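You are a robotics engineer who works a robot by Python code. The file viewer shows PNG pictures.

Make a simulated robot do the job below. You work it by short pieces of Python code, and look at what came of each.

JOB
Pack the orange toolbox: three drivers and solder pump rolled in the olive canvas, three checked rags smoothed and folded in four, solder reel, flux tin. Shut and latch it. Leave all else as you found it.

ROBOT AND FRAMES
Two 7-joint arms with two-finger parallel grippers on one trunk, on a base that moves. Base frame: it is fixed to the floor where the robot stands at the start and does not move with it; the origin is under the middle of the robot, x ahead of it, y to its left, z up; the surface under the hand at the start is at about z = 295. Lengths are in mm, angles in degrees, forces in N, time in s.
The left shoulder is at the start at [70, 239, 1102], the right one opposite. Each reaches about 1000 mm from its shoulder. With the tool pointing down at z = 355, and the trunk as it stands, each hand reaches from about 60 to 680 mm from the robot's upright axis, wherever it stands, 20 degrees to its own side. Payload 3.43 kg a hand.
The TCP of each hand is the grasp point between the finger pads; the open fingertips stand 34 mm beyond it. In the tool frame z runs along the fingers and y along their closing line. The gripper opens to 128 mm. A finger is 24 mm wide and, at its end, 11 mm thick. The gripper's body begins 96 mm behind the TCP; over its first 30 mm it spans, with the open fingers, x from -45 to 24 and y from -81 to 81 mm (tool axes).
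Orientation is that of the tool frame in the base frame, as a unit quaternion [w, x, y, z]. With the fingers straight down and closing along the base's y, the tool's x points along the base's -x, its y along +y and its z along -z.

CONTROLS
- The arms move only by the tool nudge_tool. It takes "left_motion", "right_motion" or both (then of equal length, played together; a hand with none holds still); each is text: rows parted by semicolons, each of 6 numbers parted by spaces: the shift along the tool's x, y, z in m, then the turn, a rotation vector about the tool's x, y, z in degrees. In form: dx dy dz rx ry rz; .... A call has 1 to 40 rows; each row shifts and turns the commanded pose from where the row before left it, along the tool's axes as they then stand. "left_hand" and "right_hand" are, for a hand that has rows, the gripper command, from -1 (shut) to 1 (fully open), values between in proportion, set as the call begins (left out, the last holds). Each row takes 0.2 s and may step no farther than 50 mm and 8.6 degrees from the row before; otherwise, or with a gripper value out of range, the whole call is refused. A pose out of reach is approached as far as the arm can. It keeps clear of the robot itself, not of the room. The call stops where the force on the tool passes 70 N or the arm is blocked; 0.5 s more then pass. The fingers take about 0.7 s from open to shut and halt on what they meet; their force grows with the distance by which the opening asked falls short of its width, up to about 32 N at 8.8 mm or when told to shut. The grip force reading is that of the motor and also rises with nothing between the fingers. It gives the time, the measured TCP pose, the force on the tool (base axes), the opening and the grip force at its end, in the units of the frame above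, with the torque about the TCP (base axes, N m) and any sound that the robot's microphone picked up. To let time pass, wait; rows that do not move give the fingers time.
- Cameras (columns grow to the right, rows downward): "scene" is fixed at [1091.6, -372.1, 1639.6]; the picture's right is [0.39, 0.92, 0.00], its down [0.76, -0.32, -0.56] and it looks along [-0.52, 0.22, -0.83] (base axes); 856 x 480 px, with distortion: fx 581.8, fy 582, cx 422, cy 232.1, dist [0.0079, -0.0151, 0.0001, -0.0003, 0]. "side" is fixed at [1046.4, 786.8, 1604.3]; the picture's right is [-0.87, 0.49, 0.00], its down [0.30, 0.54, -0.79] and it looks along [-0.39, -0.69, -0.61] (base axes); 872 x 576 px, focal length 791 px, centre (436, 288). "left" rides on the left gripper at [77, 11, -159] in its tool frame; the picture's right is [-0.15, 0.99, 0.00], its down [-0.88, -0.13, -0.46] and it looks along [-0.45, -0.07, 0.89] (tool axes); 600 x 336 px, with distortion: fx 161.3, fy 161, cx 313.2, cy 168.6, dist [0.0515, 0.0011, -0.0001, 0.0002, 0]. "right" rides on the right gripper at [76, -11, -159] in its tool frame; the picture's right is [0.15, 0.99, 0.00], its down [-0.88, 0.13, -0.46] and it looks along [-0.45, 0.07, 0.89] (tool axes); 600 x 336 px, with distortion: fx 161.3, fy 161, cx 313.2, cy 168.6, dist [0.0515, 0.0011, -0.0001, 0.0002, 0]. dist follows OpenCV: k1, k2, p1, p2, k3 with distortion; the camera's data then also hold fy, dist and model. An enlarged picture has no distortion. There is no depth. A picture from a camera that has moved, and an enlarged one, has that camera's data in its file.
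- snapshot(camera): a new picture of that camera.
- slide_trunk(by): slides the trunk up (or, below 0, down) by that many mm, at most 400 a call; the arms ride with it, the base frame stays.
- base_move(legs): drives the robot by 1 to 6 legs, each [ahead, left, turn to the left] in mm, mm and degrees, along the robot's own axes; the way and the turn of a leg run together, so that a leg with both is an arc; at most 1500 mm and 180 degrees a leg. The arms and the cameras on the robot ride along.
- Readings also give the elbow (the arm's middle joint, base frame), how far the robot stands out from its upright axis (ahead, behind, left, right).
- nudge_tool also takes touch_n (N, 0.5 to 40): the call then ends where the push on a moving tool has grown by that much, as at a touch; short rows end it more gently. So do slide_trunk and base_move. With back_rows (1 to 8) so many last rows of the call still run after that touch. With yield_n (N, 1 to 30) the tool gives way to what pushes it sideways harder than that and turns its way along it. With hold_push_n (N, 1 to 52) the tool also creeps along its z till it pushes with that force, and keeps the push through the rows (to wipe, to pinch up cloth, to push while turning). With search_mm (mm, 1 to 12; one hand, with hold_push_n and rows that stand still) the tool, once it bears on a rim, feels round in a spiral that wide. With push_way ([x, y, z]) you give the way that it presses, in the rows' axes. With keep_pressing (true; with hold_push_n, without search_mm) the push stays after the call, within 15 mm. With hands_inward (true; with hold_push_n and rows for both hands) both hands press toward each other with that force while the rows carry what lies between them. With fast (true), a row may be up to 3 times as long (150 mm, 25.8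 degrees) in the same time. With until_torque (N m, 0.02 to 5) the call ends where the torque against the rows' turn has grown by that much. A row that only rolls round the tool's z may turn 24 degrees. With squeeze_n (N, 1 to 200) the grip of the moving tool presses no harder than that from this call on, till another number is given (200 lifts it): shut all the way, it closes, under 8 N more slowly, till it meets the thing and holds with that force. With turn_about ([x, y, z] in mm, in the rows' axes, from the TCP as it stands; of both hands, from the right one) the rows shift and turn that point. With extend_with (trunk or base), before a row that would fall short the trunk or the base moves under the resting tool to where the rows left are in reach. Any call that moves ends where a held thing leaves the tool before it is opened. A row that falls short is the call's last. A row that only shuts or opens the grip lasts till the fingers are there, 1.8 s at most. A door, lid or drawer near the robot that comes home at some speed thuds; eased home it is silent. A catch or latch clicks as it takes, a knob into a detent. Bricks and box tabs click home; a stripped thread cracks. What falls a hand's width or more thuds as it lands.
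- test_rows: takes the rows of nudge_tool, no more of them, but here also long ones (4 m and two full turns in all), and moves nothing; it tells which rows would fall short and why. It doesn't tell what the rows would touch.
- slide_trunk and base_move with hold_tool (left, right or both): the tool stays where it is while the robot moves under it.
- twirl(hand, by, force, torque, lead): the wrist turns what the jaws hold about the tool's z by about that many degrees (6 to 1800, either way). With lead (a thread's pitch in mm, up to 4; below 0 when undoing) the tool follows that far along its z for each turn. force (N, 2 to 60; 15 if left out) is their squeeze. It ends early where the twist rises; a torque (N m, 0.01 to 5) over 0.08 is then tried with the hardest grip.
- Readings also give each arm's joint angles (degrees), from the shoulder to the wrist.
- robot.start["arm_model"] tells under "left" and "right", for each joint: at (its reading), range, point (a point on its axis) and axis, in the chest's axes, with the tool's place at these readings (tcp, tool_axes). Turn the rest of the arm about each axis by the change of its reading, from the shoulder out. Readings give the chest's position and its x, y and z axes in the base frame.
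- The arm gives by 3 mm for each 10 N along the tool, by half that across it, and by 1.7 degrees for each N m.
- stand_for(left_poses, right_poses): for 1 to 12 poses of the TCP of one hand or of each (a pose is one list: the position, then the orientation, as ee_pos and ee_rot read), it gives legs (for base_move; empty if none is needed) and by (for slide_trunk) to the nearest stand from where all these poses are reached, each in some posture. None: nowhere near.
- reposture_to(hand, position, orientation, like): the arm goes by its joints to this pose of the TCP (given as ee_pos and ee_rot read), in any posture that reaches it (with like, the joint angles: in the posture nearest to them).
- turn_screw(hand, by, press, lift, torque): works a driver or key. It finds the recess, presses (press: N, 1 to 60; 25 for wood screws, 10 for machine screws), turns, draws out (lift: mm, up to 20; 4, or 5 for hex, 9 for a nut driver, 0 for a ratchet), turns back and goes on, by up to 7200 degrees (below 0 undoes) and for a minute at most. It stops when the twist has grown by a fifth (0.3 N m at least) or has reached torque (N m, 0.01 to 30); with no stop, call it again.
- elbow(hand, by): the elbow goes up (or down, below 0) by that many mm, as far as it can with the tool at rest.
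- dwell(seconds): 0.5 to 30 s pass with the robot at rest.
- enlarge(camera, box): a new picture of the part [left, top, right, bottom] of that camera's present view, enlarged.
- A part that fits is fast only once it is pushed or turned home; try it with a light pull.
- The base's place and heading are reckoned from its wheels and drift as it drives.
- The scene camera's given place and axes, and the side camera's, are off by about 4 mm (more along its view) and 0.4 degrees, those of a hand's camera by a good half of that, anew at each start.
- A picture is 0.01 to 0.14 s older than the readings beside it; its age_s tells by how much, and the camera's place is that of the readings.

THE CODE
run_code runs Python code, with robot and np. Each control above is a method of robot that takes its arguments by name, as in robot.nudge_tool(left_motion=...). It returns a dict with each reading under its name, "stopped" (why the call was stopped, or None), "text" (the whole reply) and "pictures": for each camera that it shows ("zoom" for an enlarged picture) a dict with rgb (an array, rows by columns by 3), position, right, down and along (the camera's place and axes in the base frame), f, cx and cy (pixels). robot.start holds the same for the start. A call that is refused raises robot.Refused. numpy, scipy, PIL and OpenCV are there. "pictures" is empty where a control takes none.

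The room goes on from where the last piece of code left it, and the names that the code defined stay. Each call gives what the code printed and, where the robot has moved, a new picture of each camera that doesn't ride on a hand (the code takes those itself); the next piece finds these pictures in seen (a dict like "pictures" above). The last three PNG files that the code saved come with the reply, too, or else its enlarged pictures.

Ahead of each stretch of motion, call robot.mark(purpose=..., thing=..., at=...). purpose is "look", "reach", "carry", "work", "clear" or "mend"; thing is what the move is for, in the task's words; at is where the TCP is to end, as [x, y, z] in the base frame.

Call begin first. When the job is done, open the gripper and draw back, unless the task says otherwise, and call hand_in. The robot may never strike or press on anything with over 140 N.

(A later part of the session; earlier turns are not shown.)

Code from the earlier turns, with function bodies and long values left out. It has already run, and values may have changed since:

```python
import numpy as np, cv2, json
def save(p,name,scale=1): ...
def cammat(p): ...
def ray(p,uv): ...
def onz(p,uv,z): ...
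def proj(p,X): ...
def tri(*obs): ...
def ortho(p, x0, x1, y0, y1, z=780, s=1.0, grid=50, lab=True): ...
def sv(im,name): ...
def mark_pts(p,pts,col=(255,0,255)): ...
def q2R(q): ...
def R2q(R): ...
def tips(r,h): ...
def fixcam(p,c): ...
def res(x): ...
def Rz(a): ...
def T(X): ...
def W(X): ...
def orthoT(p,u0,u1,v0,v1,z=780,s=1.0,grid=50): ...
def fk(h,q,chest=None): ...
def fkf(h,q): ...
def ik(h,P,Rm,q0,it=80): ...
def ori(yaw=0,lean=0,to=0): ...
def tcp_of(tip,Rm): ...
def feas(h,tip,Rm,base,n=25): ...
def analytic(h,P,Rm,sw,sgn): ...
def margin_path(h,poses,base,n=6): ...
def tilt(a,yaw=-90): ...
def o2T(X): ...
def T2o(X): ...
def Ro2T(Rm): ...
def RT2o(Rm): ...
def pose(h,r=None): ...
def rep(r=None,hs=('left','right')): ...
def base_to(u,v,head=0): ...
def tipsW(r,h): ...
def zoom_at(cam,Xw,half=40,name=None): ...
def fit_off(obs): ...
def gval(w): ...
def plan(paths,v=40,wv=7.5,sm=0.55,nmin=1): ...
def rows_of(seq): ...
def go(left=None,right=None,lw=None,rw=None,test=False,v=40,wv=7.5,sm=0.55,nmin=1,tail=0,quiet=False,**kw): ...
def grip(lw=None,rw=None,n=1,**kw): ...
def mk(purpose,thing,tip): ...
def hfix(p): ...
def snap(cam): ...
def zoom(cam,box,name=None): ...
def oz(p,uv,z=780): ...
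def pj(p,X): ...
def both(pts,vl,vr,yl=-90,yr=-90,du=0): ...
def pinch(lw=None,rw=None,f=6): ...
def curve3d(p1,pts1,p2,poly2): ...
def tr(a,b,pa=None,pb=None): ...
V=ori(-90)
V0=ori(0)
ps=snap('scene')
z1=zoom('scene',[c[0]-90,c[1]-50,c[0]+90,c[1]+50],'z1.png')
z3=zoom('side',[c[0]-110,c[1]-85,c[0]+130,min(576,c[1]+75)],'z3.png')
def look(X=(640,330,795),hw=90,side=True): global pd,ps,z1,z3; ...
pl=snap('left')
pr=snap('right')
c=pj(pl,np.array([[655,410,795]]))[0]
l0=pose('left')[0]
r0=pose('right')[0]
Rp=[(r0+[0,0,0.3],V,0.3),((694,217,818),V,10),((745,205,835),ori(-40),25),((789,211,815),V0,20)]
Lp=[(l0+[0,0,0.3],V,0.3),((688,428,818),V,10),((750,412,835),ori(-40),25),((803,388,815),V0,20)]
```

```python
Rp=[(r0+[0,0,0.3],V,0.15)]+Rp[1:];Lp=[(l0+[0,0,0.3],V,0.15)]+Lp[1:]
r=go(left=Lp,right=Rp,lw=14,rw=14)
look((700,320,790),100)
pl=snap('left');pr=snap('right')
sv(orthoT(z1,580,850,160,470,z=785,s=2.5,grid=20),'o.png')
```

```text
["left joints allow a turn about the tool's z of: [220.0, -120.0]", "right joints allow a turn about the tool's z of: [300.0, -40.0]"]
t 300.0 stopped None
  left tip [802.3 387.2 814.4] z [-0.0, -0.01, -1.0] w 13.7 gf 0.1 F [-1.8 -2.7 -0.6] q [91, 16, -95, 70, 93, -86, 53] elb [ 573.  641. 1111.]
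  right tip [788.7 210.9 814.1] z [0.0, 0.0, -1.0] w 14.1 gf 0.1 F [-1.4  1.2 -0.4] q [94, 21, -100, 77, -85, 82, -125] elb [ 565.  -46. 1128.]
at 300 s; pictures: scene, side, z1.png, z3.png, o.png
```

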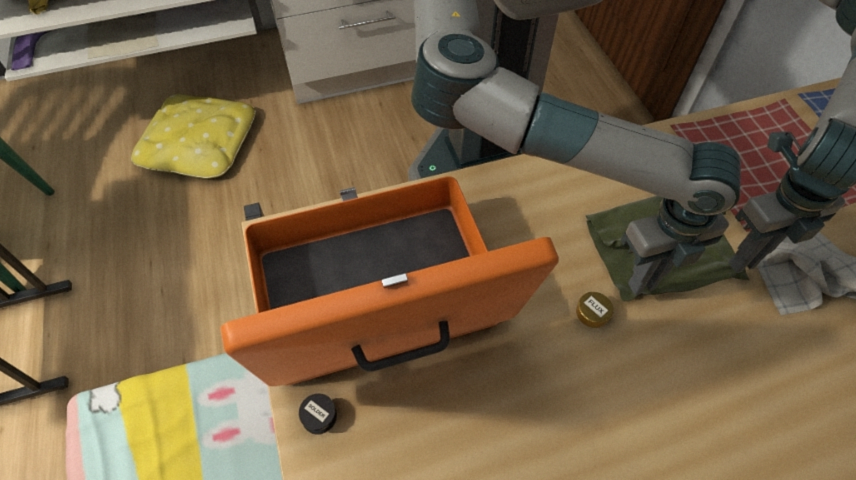

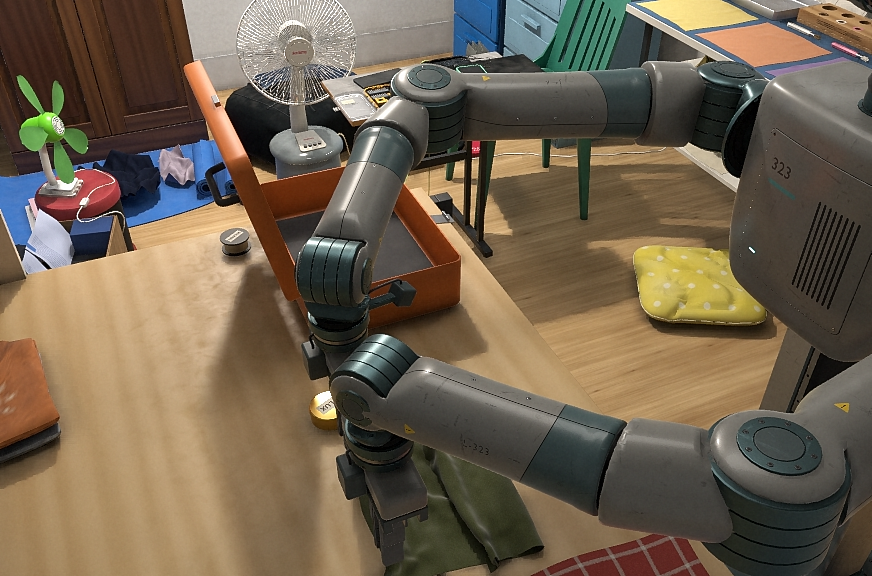

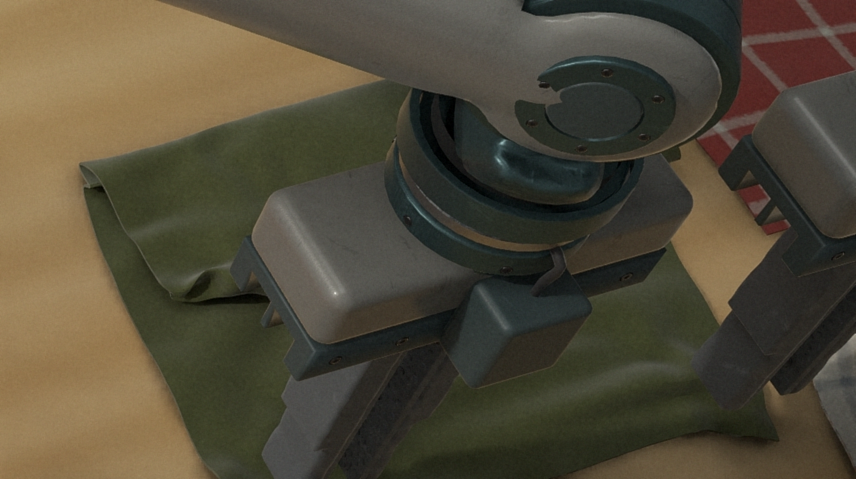

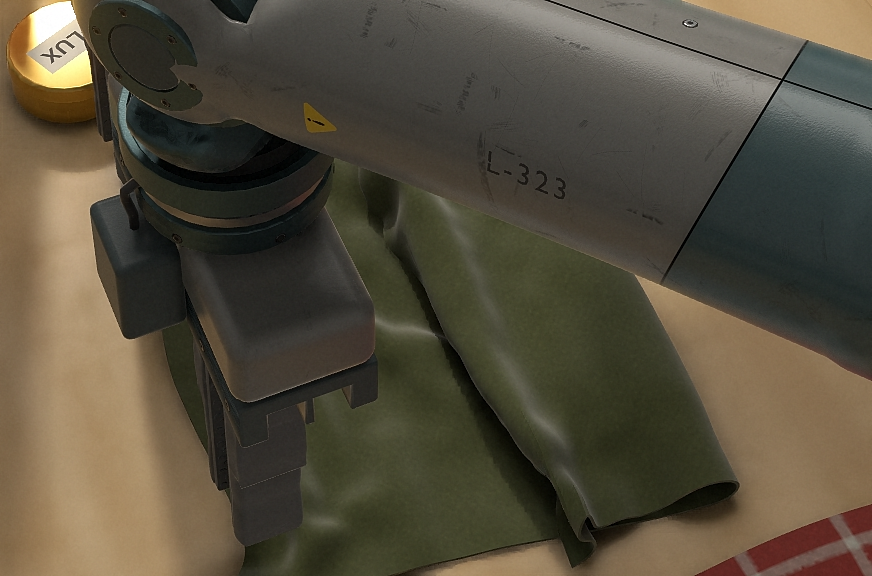

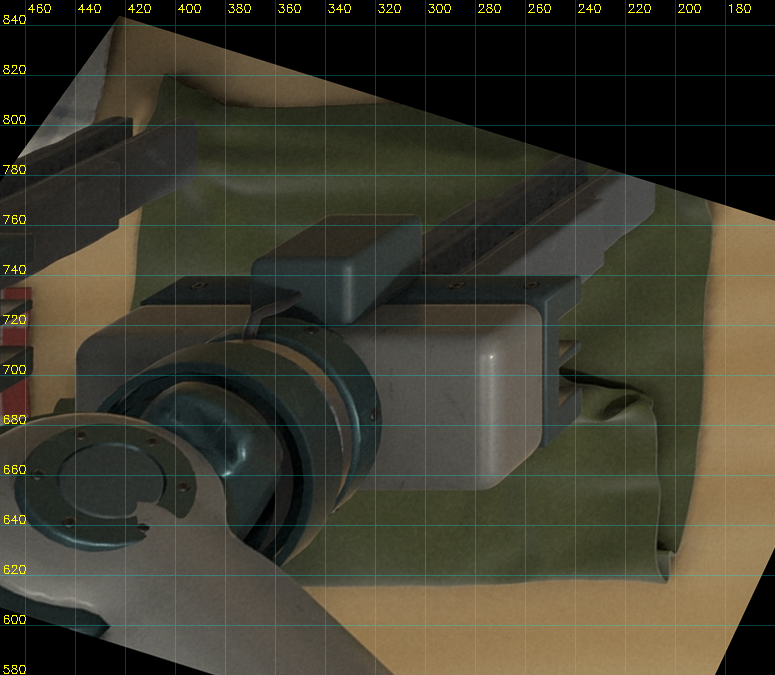

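```python
Rp=[((789,210.5,795),V0,10),((789,210.5,782.5),V0,4)]
Lp=[((803,389,795),V0,10),((803,389,782.5),V0,4)]
r=go(left=Lp,right=Rp,lw=26,rw=26)
r=pinch(1,1,5)
```

```text
["left joints allow a turn about the tool's z of: [220.0, -120.0]", "right joints allow a turn about the tool's z of: [300.0, -40.0]"]
t 301.8 stopped None
  left tip [803.7 389.1 783.2] z [0.01, -0.0, -1.0] w 25.6 gf 0.1 F [-1.8 -2.8  0. ] q [89, 15, -96, 70, 91, -83, 54] elb [ 572.  641. 1093.]
  right tip [789.1 210.9 782.9] z [0.0, 0.0, -1.0] w 26.0 gf 0.1 F [-1.2  1.3  0.2] q [92, 21, -101, 76, -86, 80, -125] elb [ 565.  -44. 1110.]
t 302.5 stopped None
  left tip [802.9 389.3 781.5] z [0.01, -0.0, -1.0] w 25.6 gf 0.0 F [-1.4 -2.8  4.2] q [89, 16, -96, 70, 90, -83, 54] elb [ 572.  641. 1091.]
  right tip [788.8 210.5 781.5] z [0.01, 0.0, -1.0] w 26.0 gf 0.0 F [-0.6  0.8  5.2] q [92, 21, -101, 76, -86, 80, -125] elb [ 565.  -44. 1109.]
["left joints allow a turn about the tool's z of: [220.0, -120.0]", "right joints allow a turn about the tool's z of: [300.0, -40.0]"]
t 307.9 stopped None
  left tip [803.3 388.9 781.5] z [0.01, -0.0, -1.0] w 1.3 gf 30.6 F [-2.8 -3.4  4.9] q [89, 15, -96, 69, 90, -83, 54] elb [ 572.  641. 1091.]
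  right tip [788.9 212.1 781.8] z [-0.01, 0.0, -1.0] w 8.0 gf 4.3 F [-2.1  3.2  5.1] q [91, 20, -101, 75, -86, 80, -126] elb [ 567.  -41. 1108.]
at 308 s; pictures: scene, side
```

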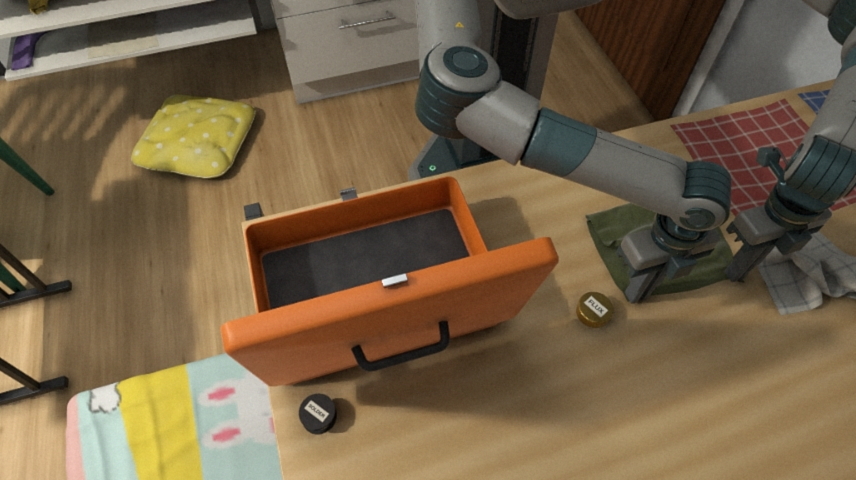

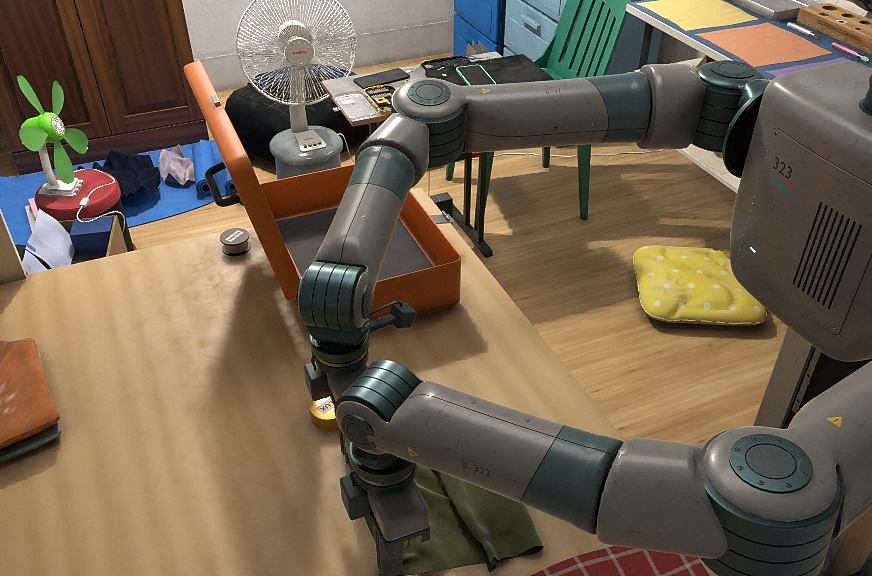

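```python
print(r['text'])
look((790,230,785),45)
pr=snap('right');zr=zoom('right',[250,120,370,200],'zr.png')
```

```text
time: 307.9
left_ee_pos: [839.6, 299.9, 815.5]
left_ee_rot: [0.004, 0.054, 0.999, -0.002]
left_wrist_force: [-3.1, -3.1, 4.9]
left_mean force: [-2.91, -3.25, 4.91]
left_torque: [0.5, -0.46, 0.01]
left_gripper_width: 1.3
left_finger_force: 30.6
left_joint angles: [88.6, 15.4, -95.8, 69.4, 90.5, -83.2, 53.8]
left_elbow: [637.0, 575.0, 1091.0]
right_ee_pos: [806.9, 125.4, 815.8]
right_ee_rot: [-0.003, 0.053, 0.999, 0.001]
right_wrist_force: [-1.8, 3.4, 5.1]
right_mean force: [-1.7, 3.44, 4.77]
right_torque: [-0.1, 0.02, -0.1]
right_gripper_width: 8.0
right_finger_force: 4.3
right_joint angles: [91.4, 20.4, -100.7, 75.1, -85.9, 80.4, -125.5]
right_elbow: [559.0, -102.0, 1108.0]
left joints allow a turn about the tool's z of: [220.0, -120.0]
right joints allow a turn about the tool's z of: [300.0, -40.0]
trunk travel left (down, up): [-581.0, 359.0]
robot x, y, heading: [116.8, 306.6, -6.3]
stands out: [770.0, 300.0, 400.0, 440.0]
chest position: [120.0, 304.4, 1103.9]
chest axes: [[0.9947, -0.1028, -0.0041], [0.1028, 0.9947, 0.0], [0.0041, -0.0005, 1.0]]
at 308 s; pictures: z1.png, z3.png, zr.png
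```

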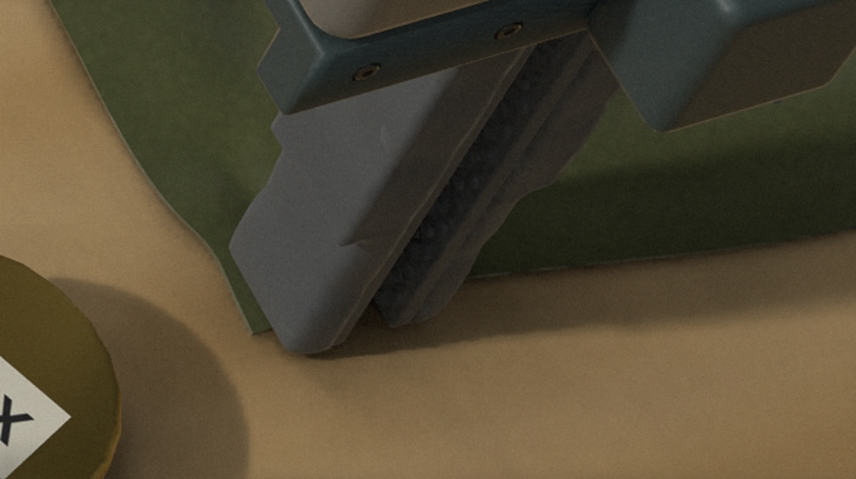

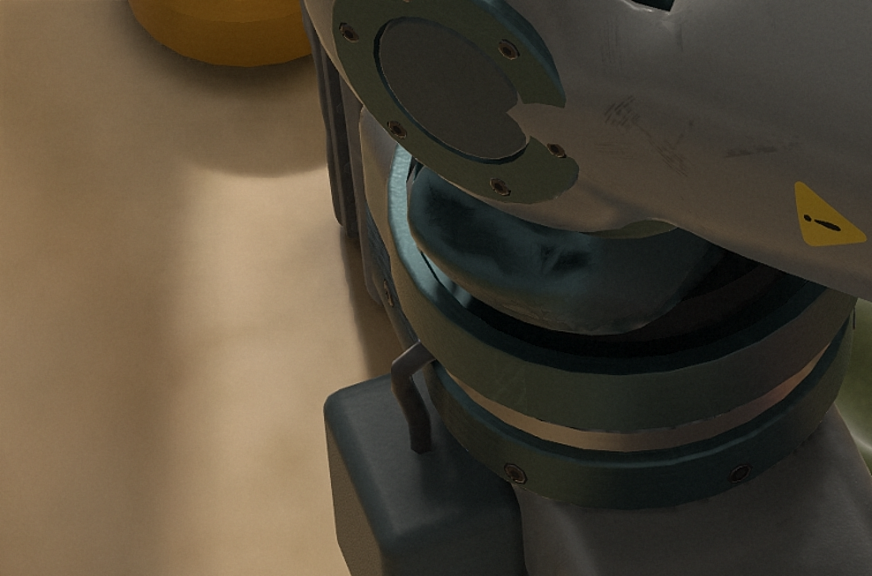

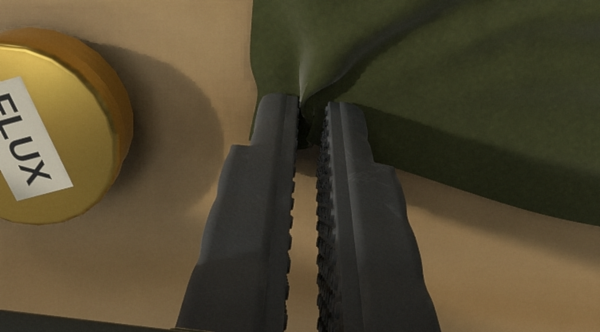

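```python
r=go(right=[((789,215.5,781.6),V0,2)],rw=0,tail=3)
rep()
```

```text
["right joints allow a turn about the tool's z of: [300.0, -40.0]"]
t 309.4 stopped None
  right tip [789.  213.  781.6] z [0.0, 0.0, -1.0] w 8.0 gf 4.3 F [-1.2  0.4  6.5] q [92, 20, -101, 76, -86, 80, -125] elb [ 567.  -40. 1109.]
t 309.4 stopped None
  left tip [803.3 388.8 781.5] z [0.01, -0.0, -1.0] w 1.3 gf 30.9 F [-2.6 -3.2  4.8] q [89, 15, -96, 69, 90, -83, 54] elb [ 572.  641. 1091.]
  right tip [789.  213.  781.6] z [0.0, 0.0, -1.0] w 8.0 gf 4.3 F [-1.2  0.4  6.5] q [92, 20, -101, 76, -86, 80, -125] elb [ 567.  -40. 1109.]
at 309 s; pictures: scene, side
```

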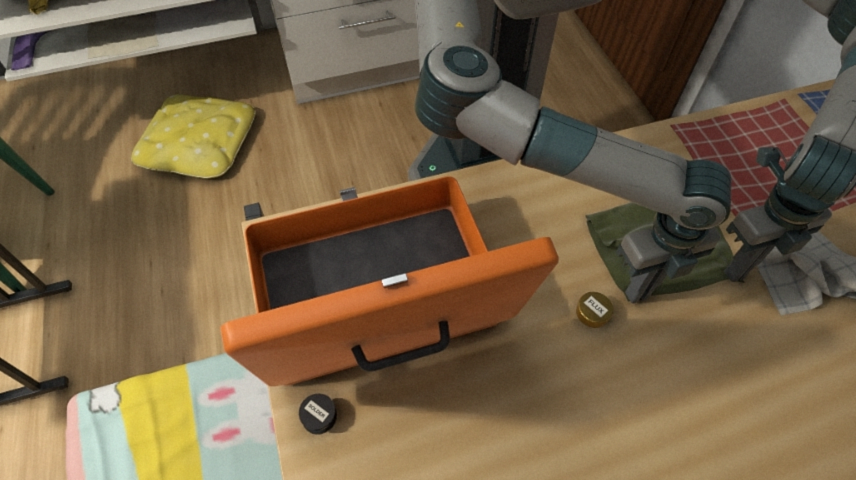

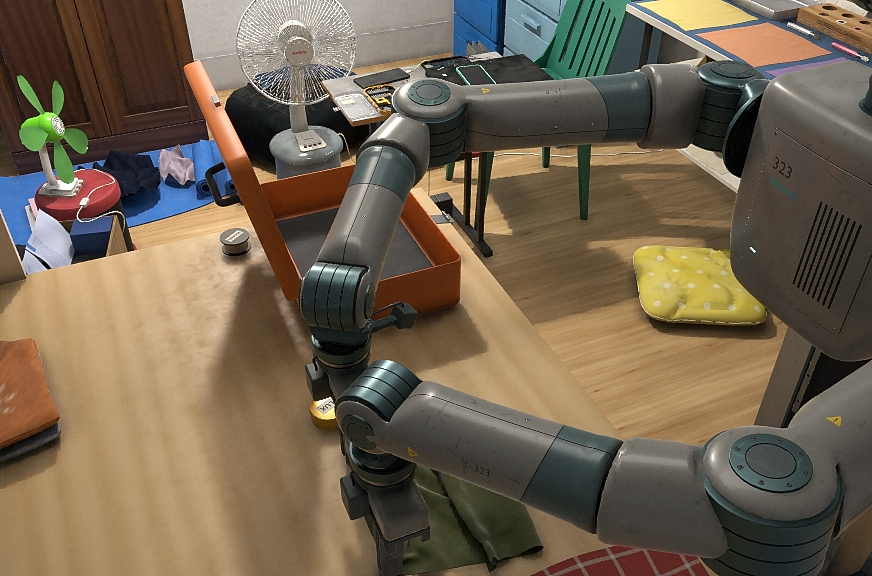

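```python
r=grip(rw=0,n=2,squeeze_n=200)
```

```text
["right joints allow a turn about the tool's z of: [300.0, -40.0]"]
t 309.9 stopped None
  right tip [789.  213.1 781.6] z [0.0, 0.0, -1.0] w 8.0 gf 3.8 F [-1.3  0.5  6.7] q [92, 20, -101, 76, -86, 80, -125] elb [ 567.  -40. 1109.]
at 310 s; pictures: scene, side
```

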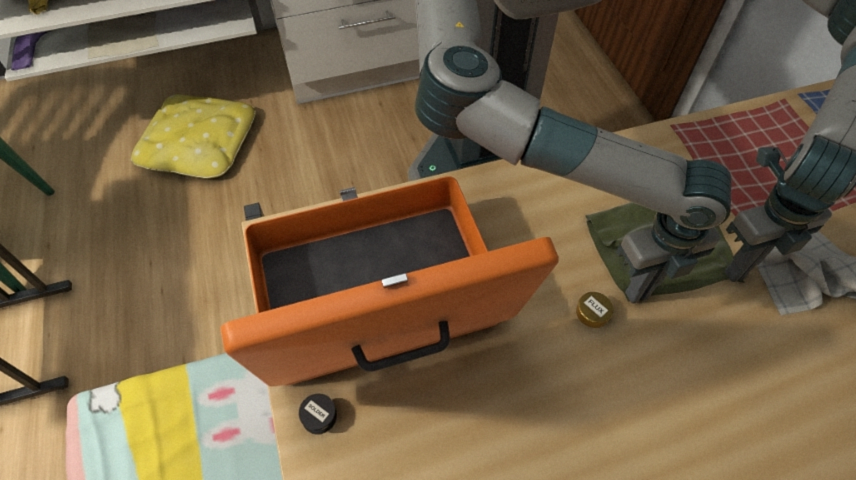

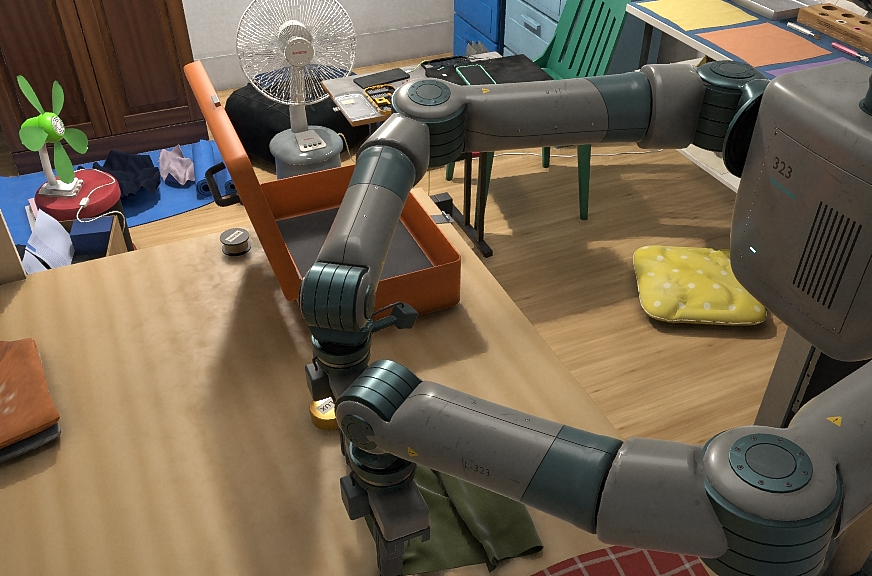

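```python
mk('mend','olive canvas far edge',(789,213,781.6))
r=grip(rw=11,n=1)
r=grip(rw=0,n=2)
```

```text
["right joints allow a turn about the tool's z of: [300.0, -40.0]"]
t 310.9 stopped None
  right tip [788.8 213.4 781.8] z [0.0, 0.0, -1.0] w 10.7 gf 0.0 F [-0.2  1.6  1.5] q [92, 20, -101, 76, -86, 80, -125] elb [ 567.  -40. 1109.]
["right joints allow a turn about the tool's z of: [300.0, -40.0]"]
t 312.3 stopped None
  right tip [789.5 214.1 783.1] z [0.0, 0.0, -1.0] w 2.3 gf 31.9 F [-0.3  2.9  3.4] q [92, 20, -101, 76, -86, 80, -125] elb [ 567.  -41. 1109.]
at 312 s; pictures: scene, side
```

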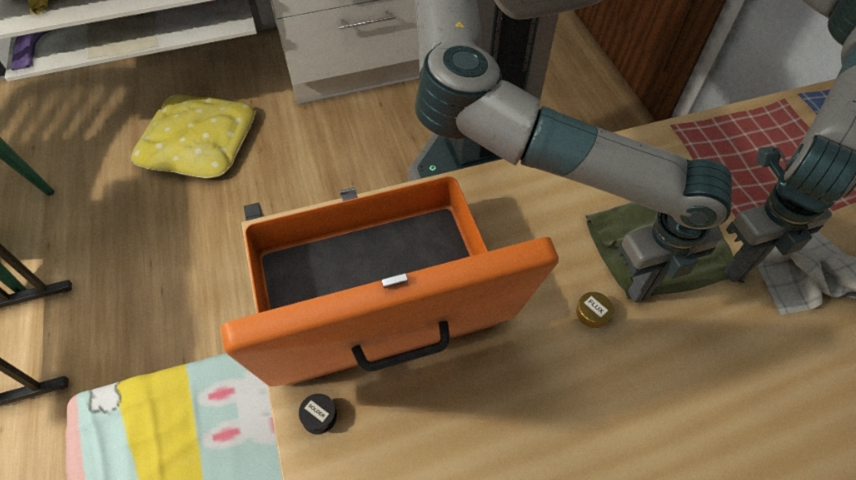

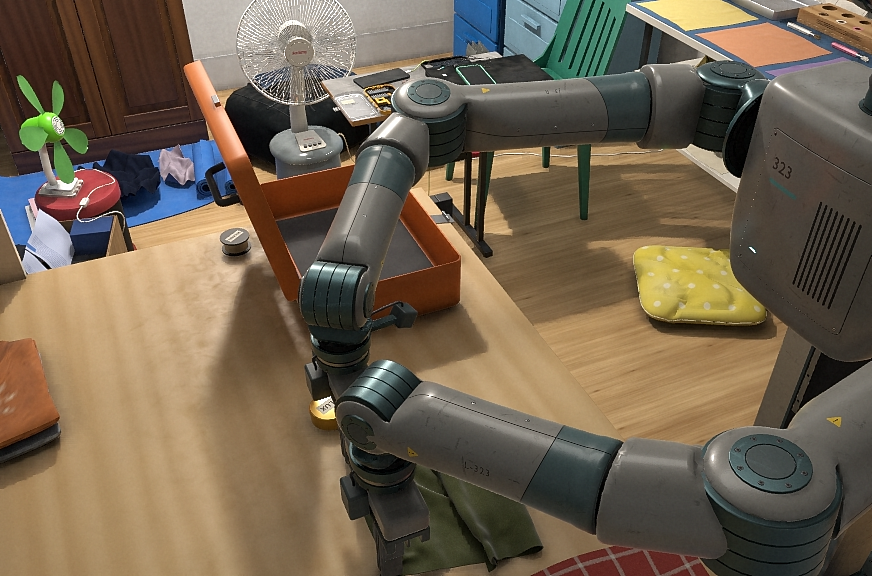

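```python
mk('work','olive canvas rolled round the tools',(615,237,815))
def lt(a): return ori(0,a,180)
Rp=[((783,218,818),V0,12),((745,224,858),lt(3),16),((692,231,868),lt(12),16),((645,236,850),lt(28),14)]
Lp=[((796,390,820),V0,12),((749,396,865),lt(3),16),((690,403,873),lt(12),16),((640,408,852),lt(28),14)]
go(left=Lp,right=Rp,test=True)
r=go(left=Lp,right=Rp)
look((660,320,805))
```

```text
18 rows: every row is in reach
["left joints allow a turn about the tool's z of: [300.0, -80.0]", "right joints allow a turn about the tool's z of: [260.0, -120.0]"]
t 316.6 stopped None
  left tip [640.1 407.8 849.3] z [0.46, 0.01, -0.89] w 1.1 gf 30.5 F [ 0.1 -4.1 -0.4] q [96, 29, -99, 130, 62, -88, 103] elb [ 538.  740. 1138.]
  right tip [644.9 237.7 845.1] z [0.47, -0.01, -0.88] w 2.3 gf 32.2 F [-0.5  1.6 -0.9] q [100, 27, -105, 129, -117, 84, -74] elb [ 546.  -87. 1165.]
at 319 s; pictures: scene, side, z1.png, z3.png
```

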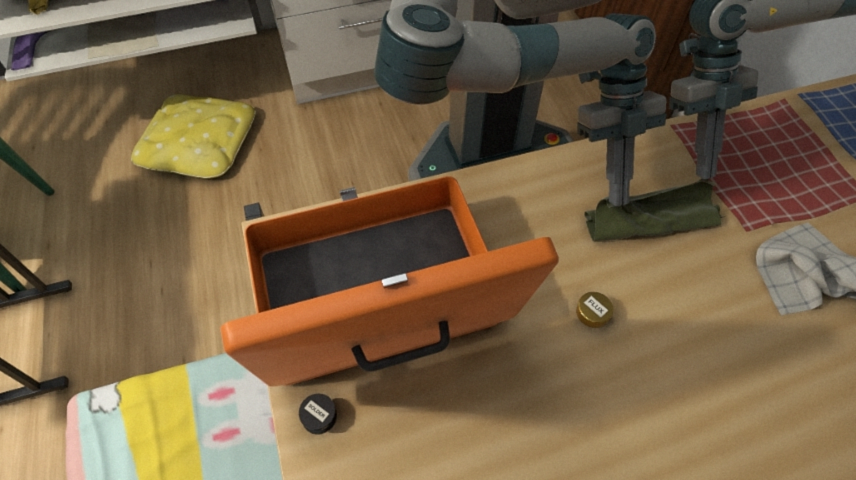

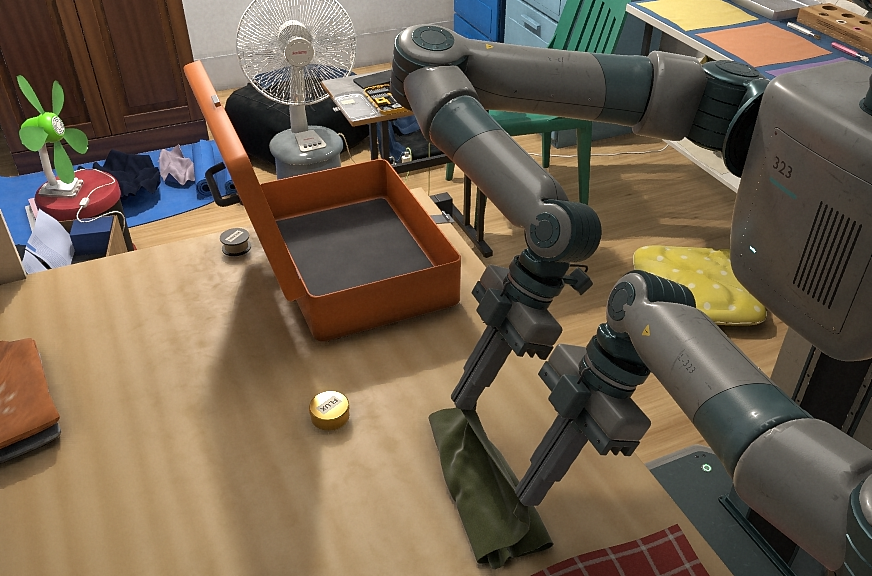

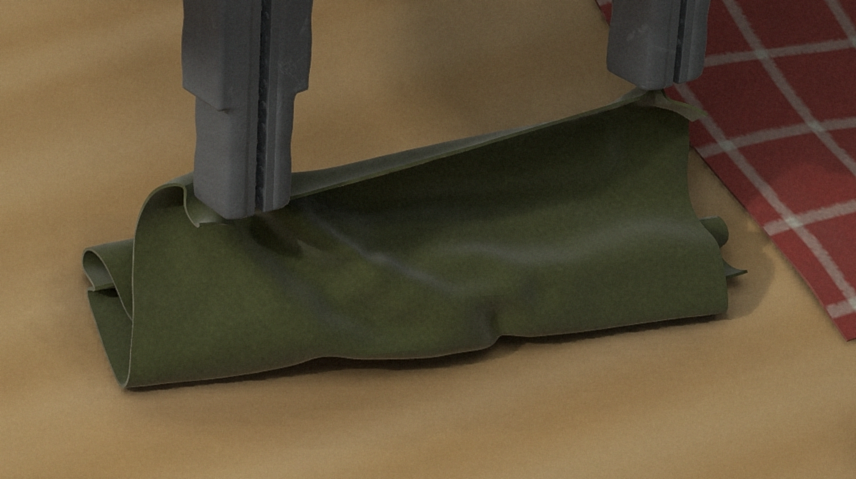

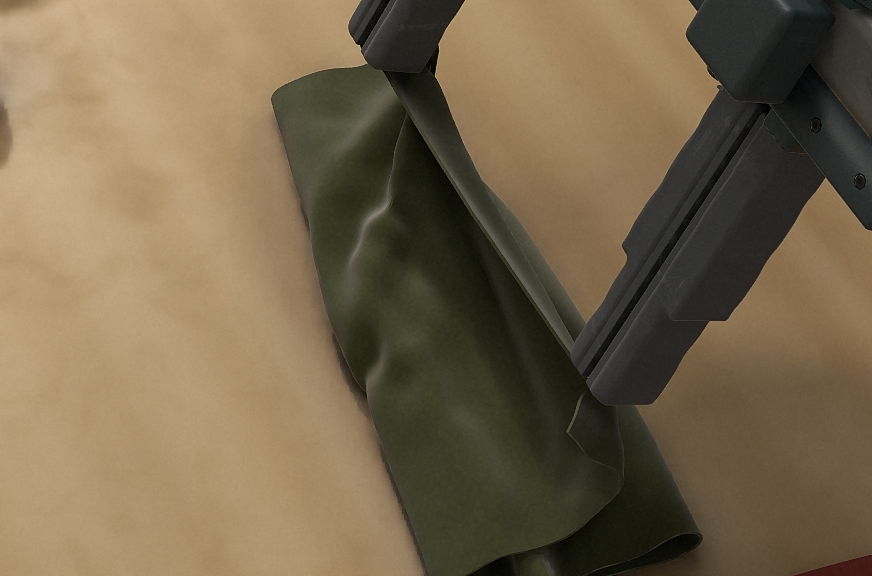

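```python
Rp=[((620,238,826),lt(38),9),((604,238,801),lt(46),7)]
Lp=[((616,409,828),lt(38),9),((600,409,801),lt(46),7)]
go(left=Lp,right=Rp,test=True)
r=go(left=Lp,right=Rp)
look((650,320,795),80)
```

```text
12 rows: every row is in reach
["left joints allow a turn about the tool's z of: [330.0, -70.0]", "right joints allow a turn about the tool's z of: [250.0, -150.0]"]
t 323.2 stopped None
  left tip [599.8 409.2 801. ] z [0.72, -0.0, -0.7] w 1.1 gf 30.5 F [ 0.1 -4.8  0. ] q [86, 24, -112, 144, 30, -104, 121] elb [ 553.  702. 1066.]
  right tip [603.8 238.2 801.3] z [0.72, 0.0, -0.69] w 2.3 gf 31.7 F [-0.1  0.5 -1.1] q [90, 20, -116, 142, -148, 102, -54] elb [ 566.  -42. 1093.]
at 324 s; pictures: scene, side, z1.png, z3.png
```

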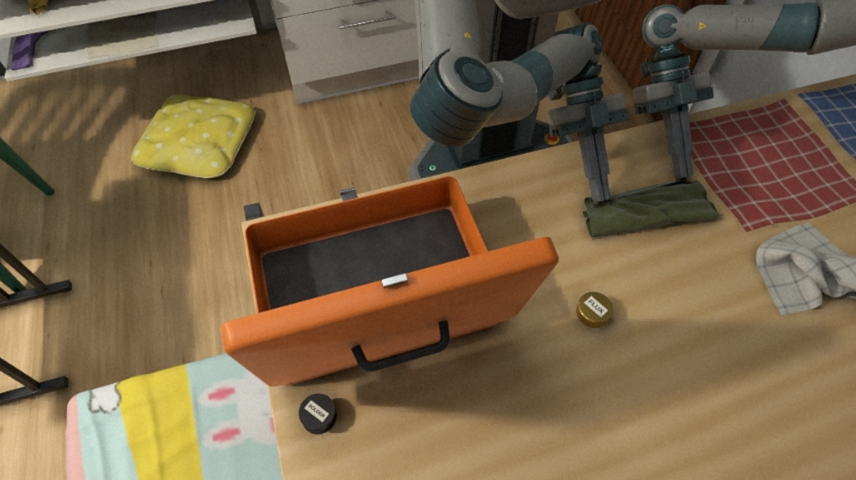

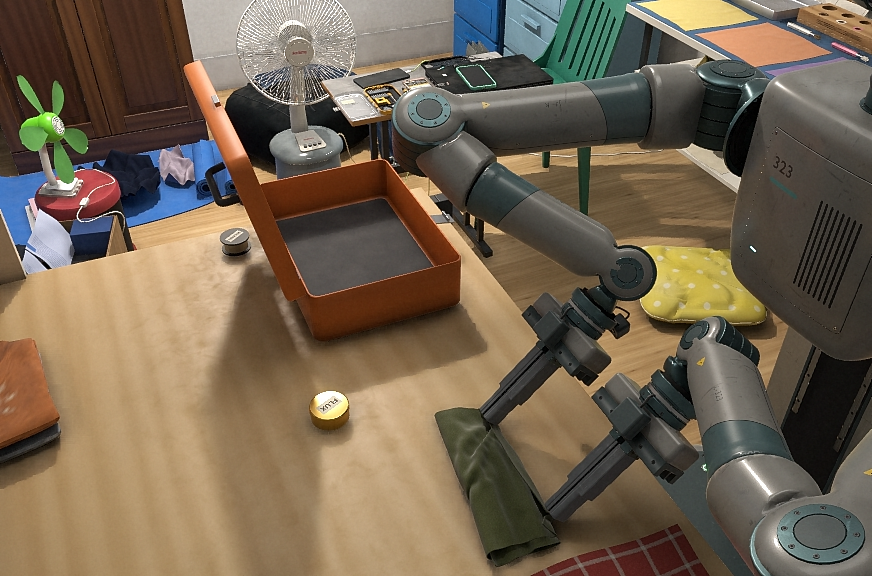

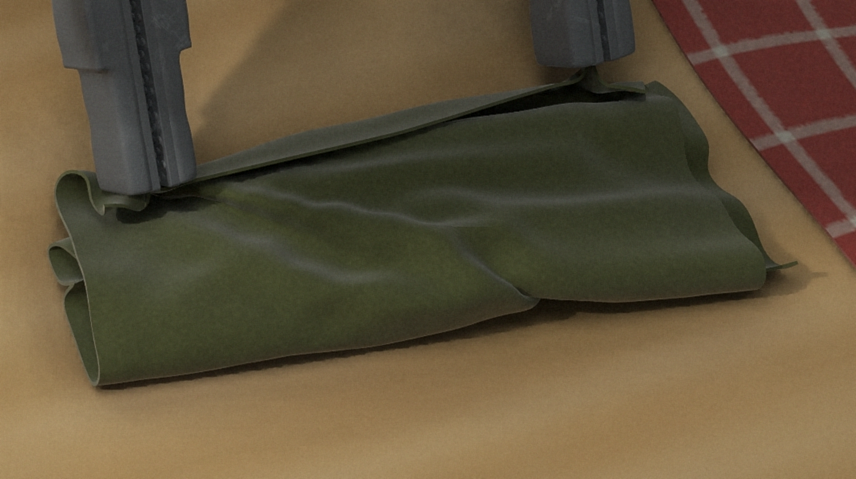

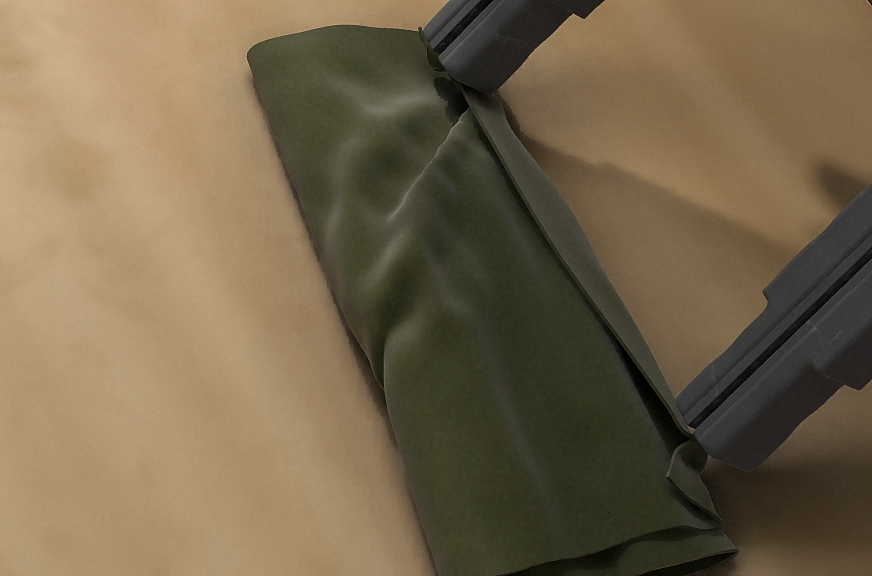

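```python
mk('reach','ends of the canvas roll',(650,215,782))
l0,Rl=pose('left');r0,Rr=pose('right')
Rp=[(r0+[-0.2,0,0.2],Rr,0.15),((586,236,815),lt(44),10),((600,222,850),ori(-35,22,180),25),((648,214,850),V,25)]
Lp=[(l0+[-0.2,0,0.2],Rl,0.15),((582,411,815),lt(44),10),((598,422,850),ori(-35,22,180),25),((648,426,850),V,25)]
go(left=Lp,right=Rp,test=True)
r=go(left=Lp,right=Rp,lw=16,rw=16)
look((650,320,795),80)
pl=snap('left');pr=snap('right')
```

```text
20 rows: left hand would fall short: row 4, 5 (row 4: joint 4 at its end (1 is at the shoulder); short by 7.0 mm and 0.0 degrees; another posture of the arm reaches the last pose; with extend_with the robot looks for a place from which the rows are in reach)
right hand would fall short: row 5 (row 5: joint 4 at its end (1 is at the shoulder); short by 4.0 mm and 1.0 degrees; another posture of the arm reaches the last pose; with extend_with the robot looks for a place from which the rows are in reach)
['left hand out of reach, approached as far as the arm can: row 4 (row 4: joint 4 at its end (1 is at the shoulder); short by 7.0 mm and 0.0 degrees)', "left joints allow a turn about the tool's z of: [330.0, -70.0]", "right joints allow a turn about the tool's z of: [250.0, -150.0]"]
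t 329.9 stopped None
  left tip [597.1 409.1 803.5] z [0.72, -0.0, -0.7] w 16.2 gf 0.1 F [ 0.5 -4.3 -1.1] q [86, 24, -112, 144, 30, -105, 121] elb [ 554.  701. 1067.]
  right tip [595.1 236.8 807.6] z [0.71, 0.01, -0.7] w 16.4 gf 0.0 F [ 0.4 -0.2 -1.5] q [91, 20, -115, 144, -146, 103, -53] elb [ 566.  -42. 1097.]
at 330 s; pictures: scene, side, z1.png, z3.png
```

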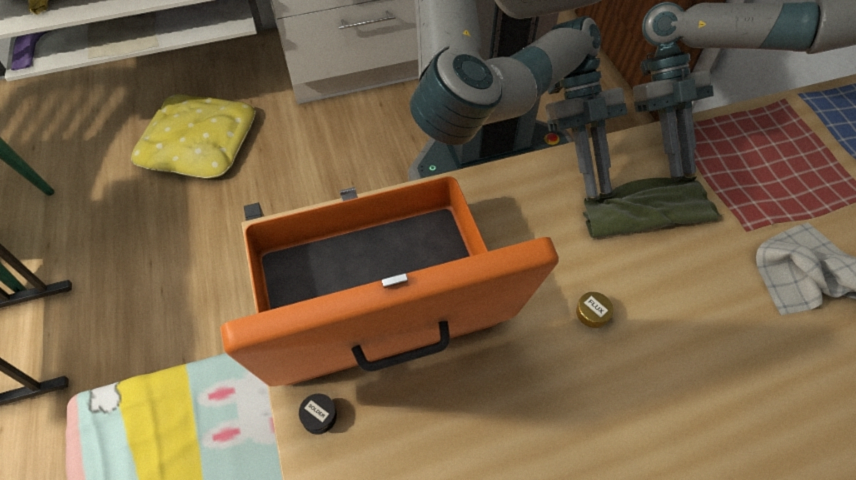

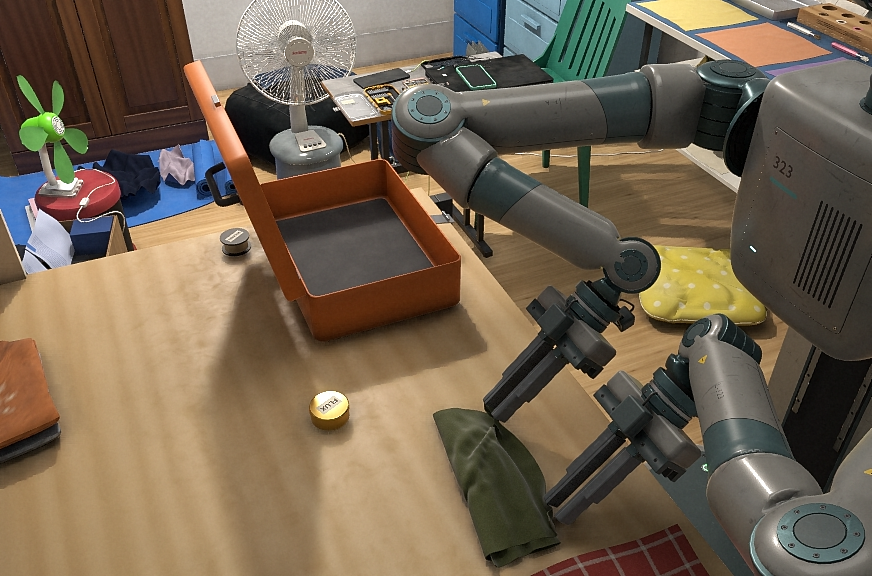

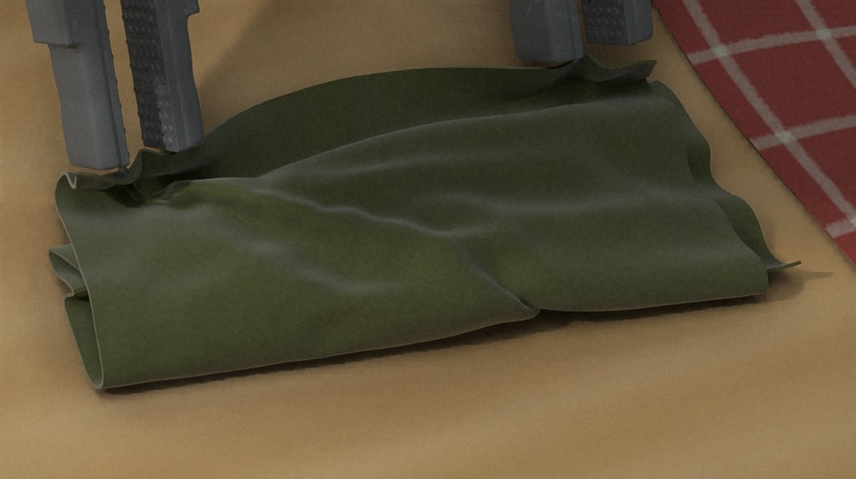

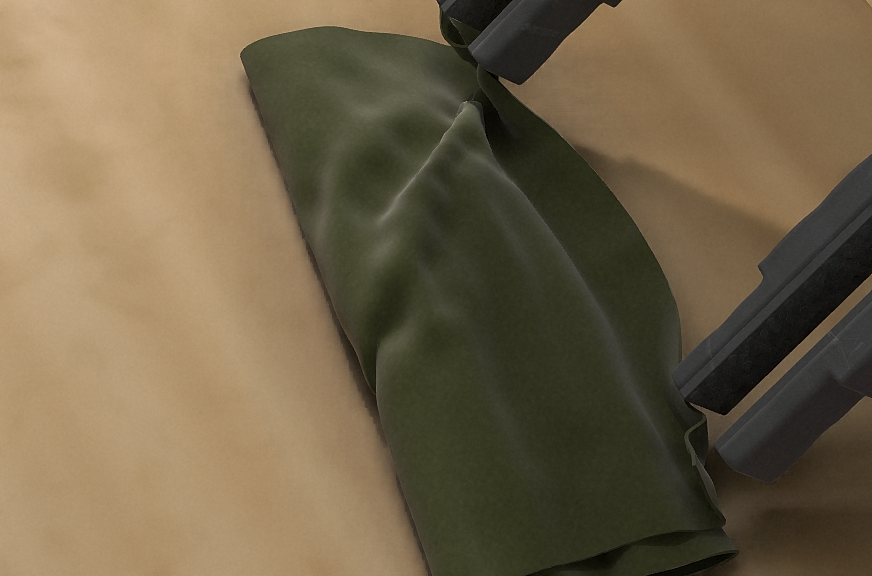

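```python
def gt(left=None,right=None,**kw):
    paths={h:p for h,p in(('left',left),('right',right)) if p is not None}
    pl_=plan(paths,kw.get('v',40),kw.get('wv',7.5),kw.get('sm',0.55),1);rows={h:rows_of(s) for h,s in pl_.items()}
    t=robot.test_rows(**{h+'_motion':'; '.join(rows[h][:40]) for h in rows})['text']
    if 'every row is in reach' not in t:
        print('NOT RUN:',t);raise RuntimeError('reach')
    return go(left=left,right=right,**kw)
Rp=[((594,236,830),lt(39),10),((612,224,858),ori(-38,18,180),25),((648,214,850),V,25)]
Lp=[((595,410,827),lt(38),10),((612,420,858),ori(-38,18,180),25),((648,426,850),V,25)]
r=gt(left=Lp,right=Rp)
look((650,320,795),80)
pl=snap('left');pr=snap('right')
sv(orthoT(z1,560,720,170,470,z=790,s=3,grid=20),'o.png')
```

```text
["left joints allow a turn about the tool's z of: [150.0, -190.0]", "right joints allow a turn about the tool's z of: [180.0, -160.0]"]
t 334.3 stopped None
  left tip [647.5 425.8 850.2] z [-0.0, -0.0, -1.0] w 16.2 gf 0.0 F [ 0.1 -0.1 -0.4] q [102, 29, -103, 108, 98, -80, -14] elb [ 532.  740. 1178.]
  right tip [648.4 213.6 850.1] z [-0.0, -0.0, -1.0] w 16.4 gf 0.1 F [-1.3  0.9 -0.5] q [92, 30, -89, 108, -88, 91, -12] elb [ 541. -108. 1116.]
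at 334 s; pictures: scene, side, z1.png, z3.png, o.png
```

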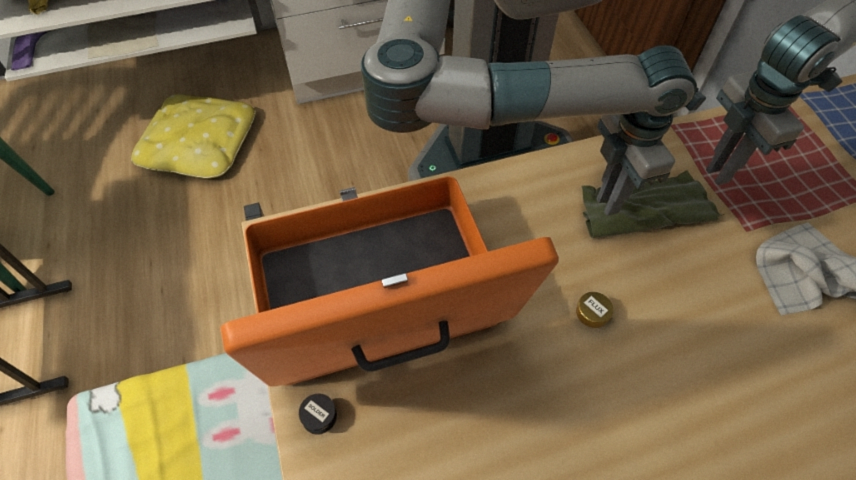

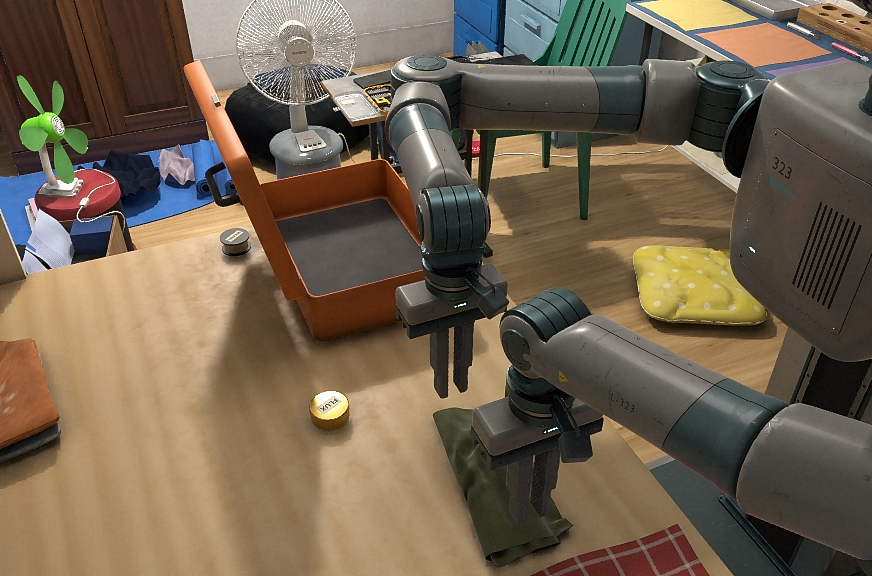

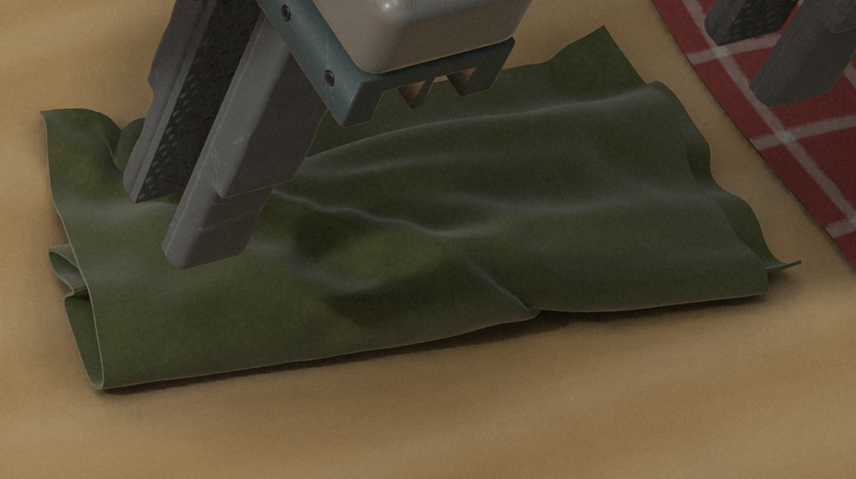

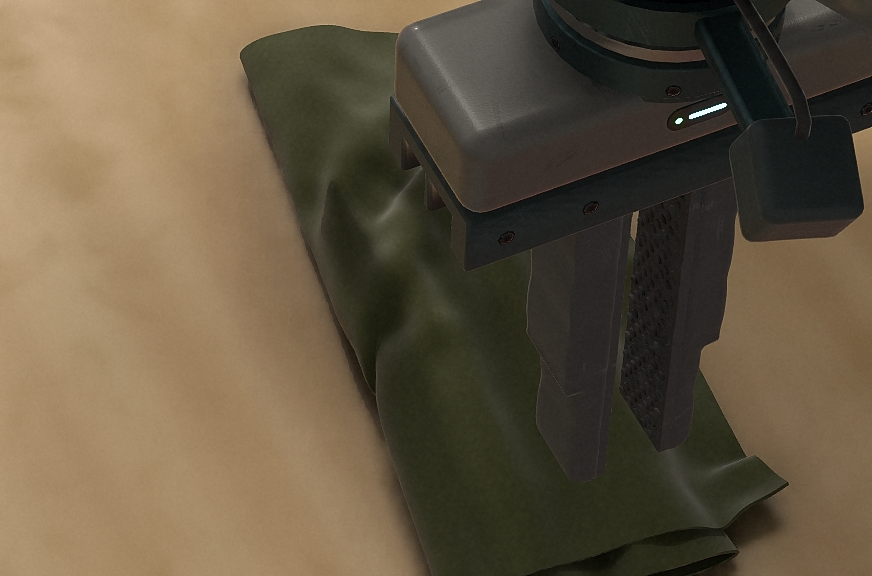

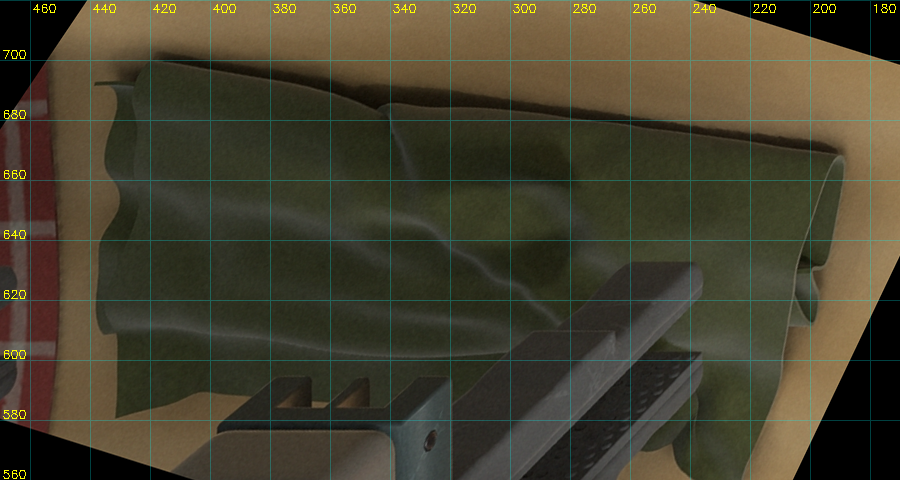

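```python
c=pj(pl,np.array([[650,425,790]]))[0];zl=zoom('left',[c[0]-60,c[1]-40,c[0]+60,c[1]+30],'zl.png')
c=pj(pr,np.array([[630,260,790]]))[0];zr=zoom('right',[c[0]-80,c[1]-50,c[0]+80,c[1]+50],'zr.png')
c=pj(ps,np.array([[630,215,790]]))[0];z2=zoom('scene',[c[0]-45,c[1]-36,c[0]+63,c[1]+24],'z2.png')
```

```text
at 334 s; pictures: zl.png, zr.png, z2.png
```

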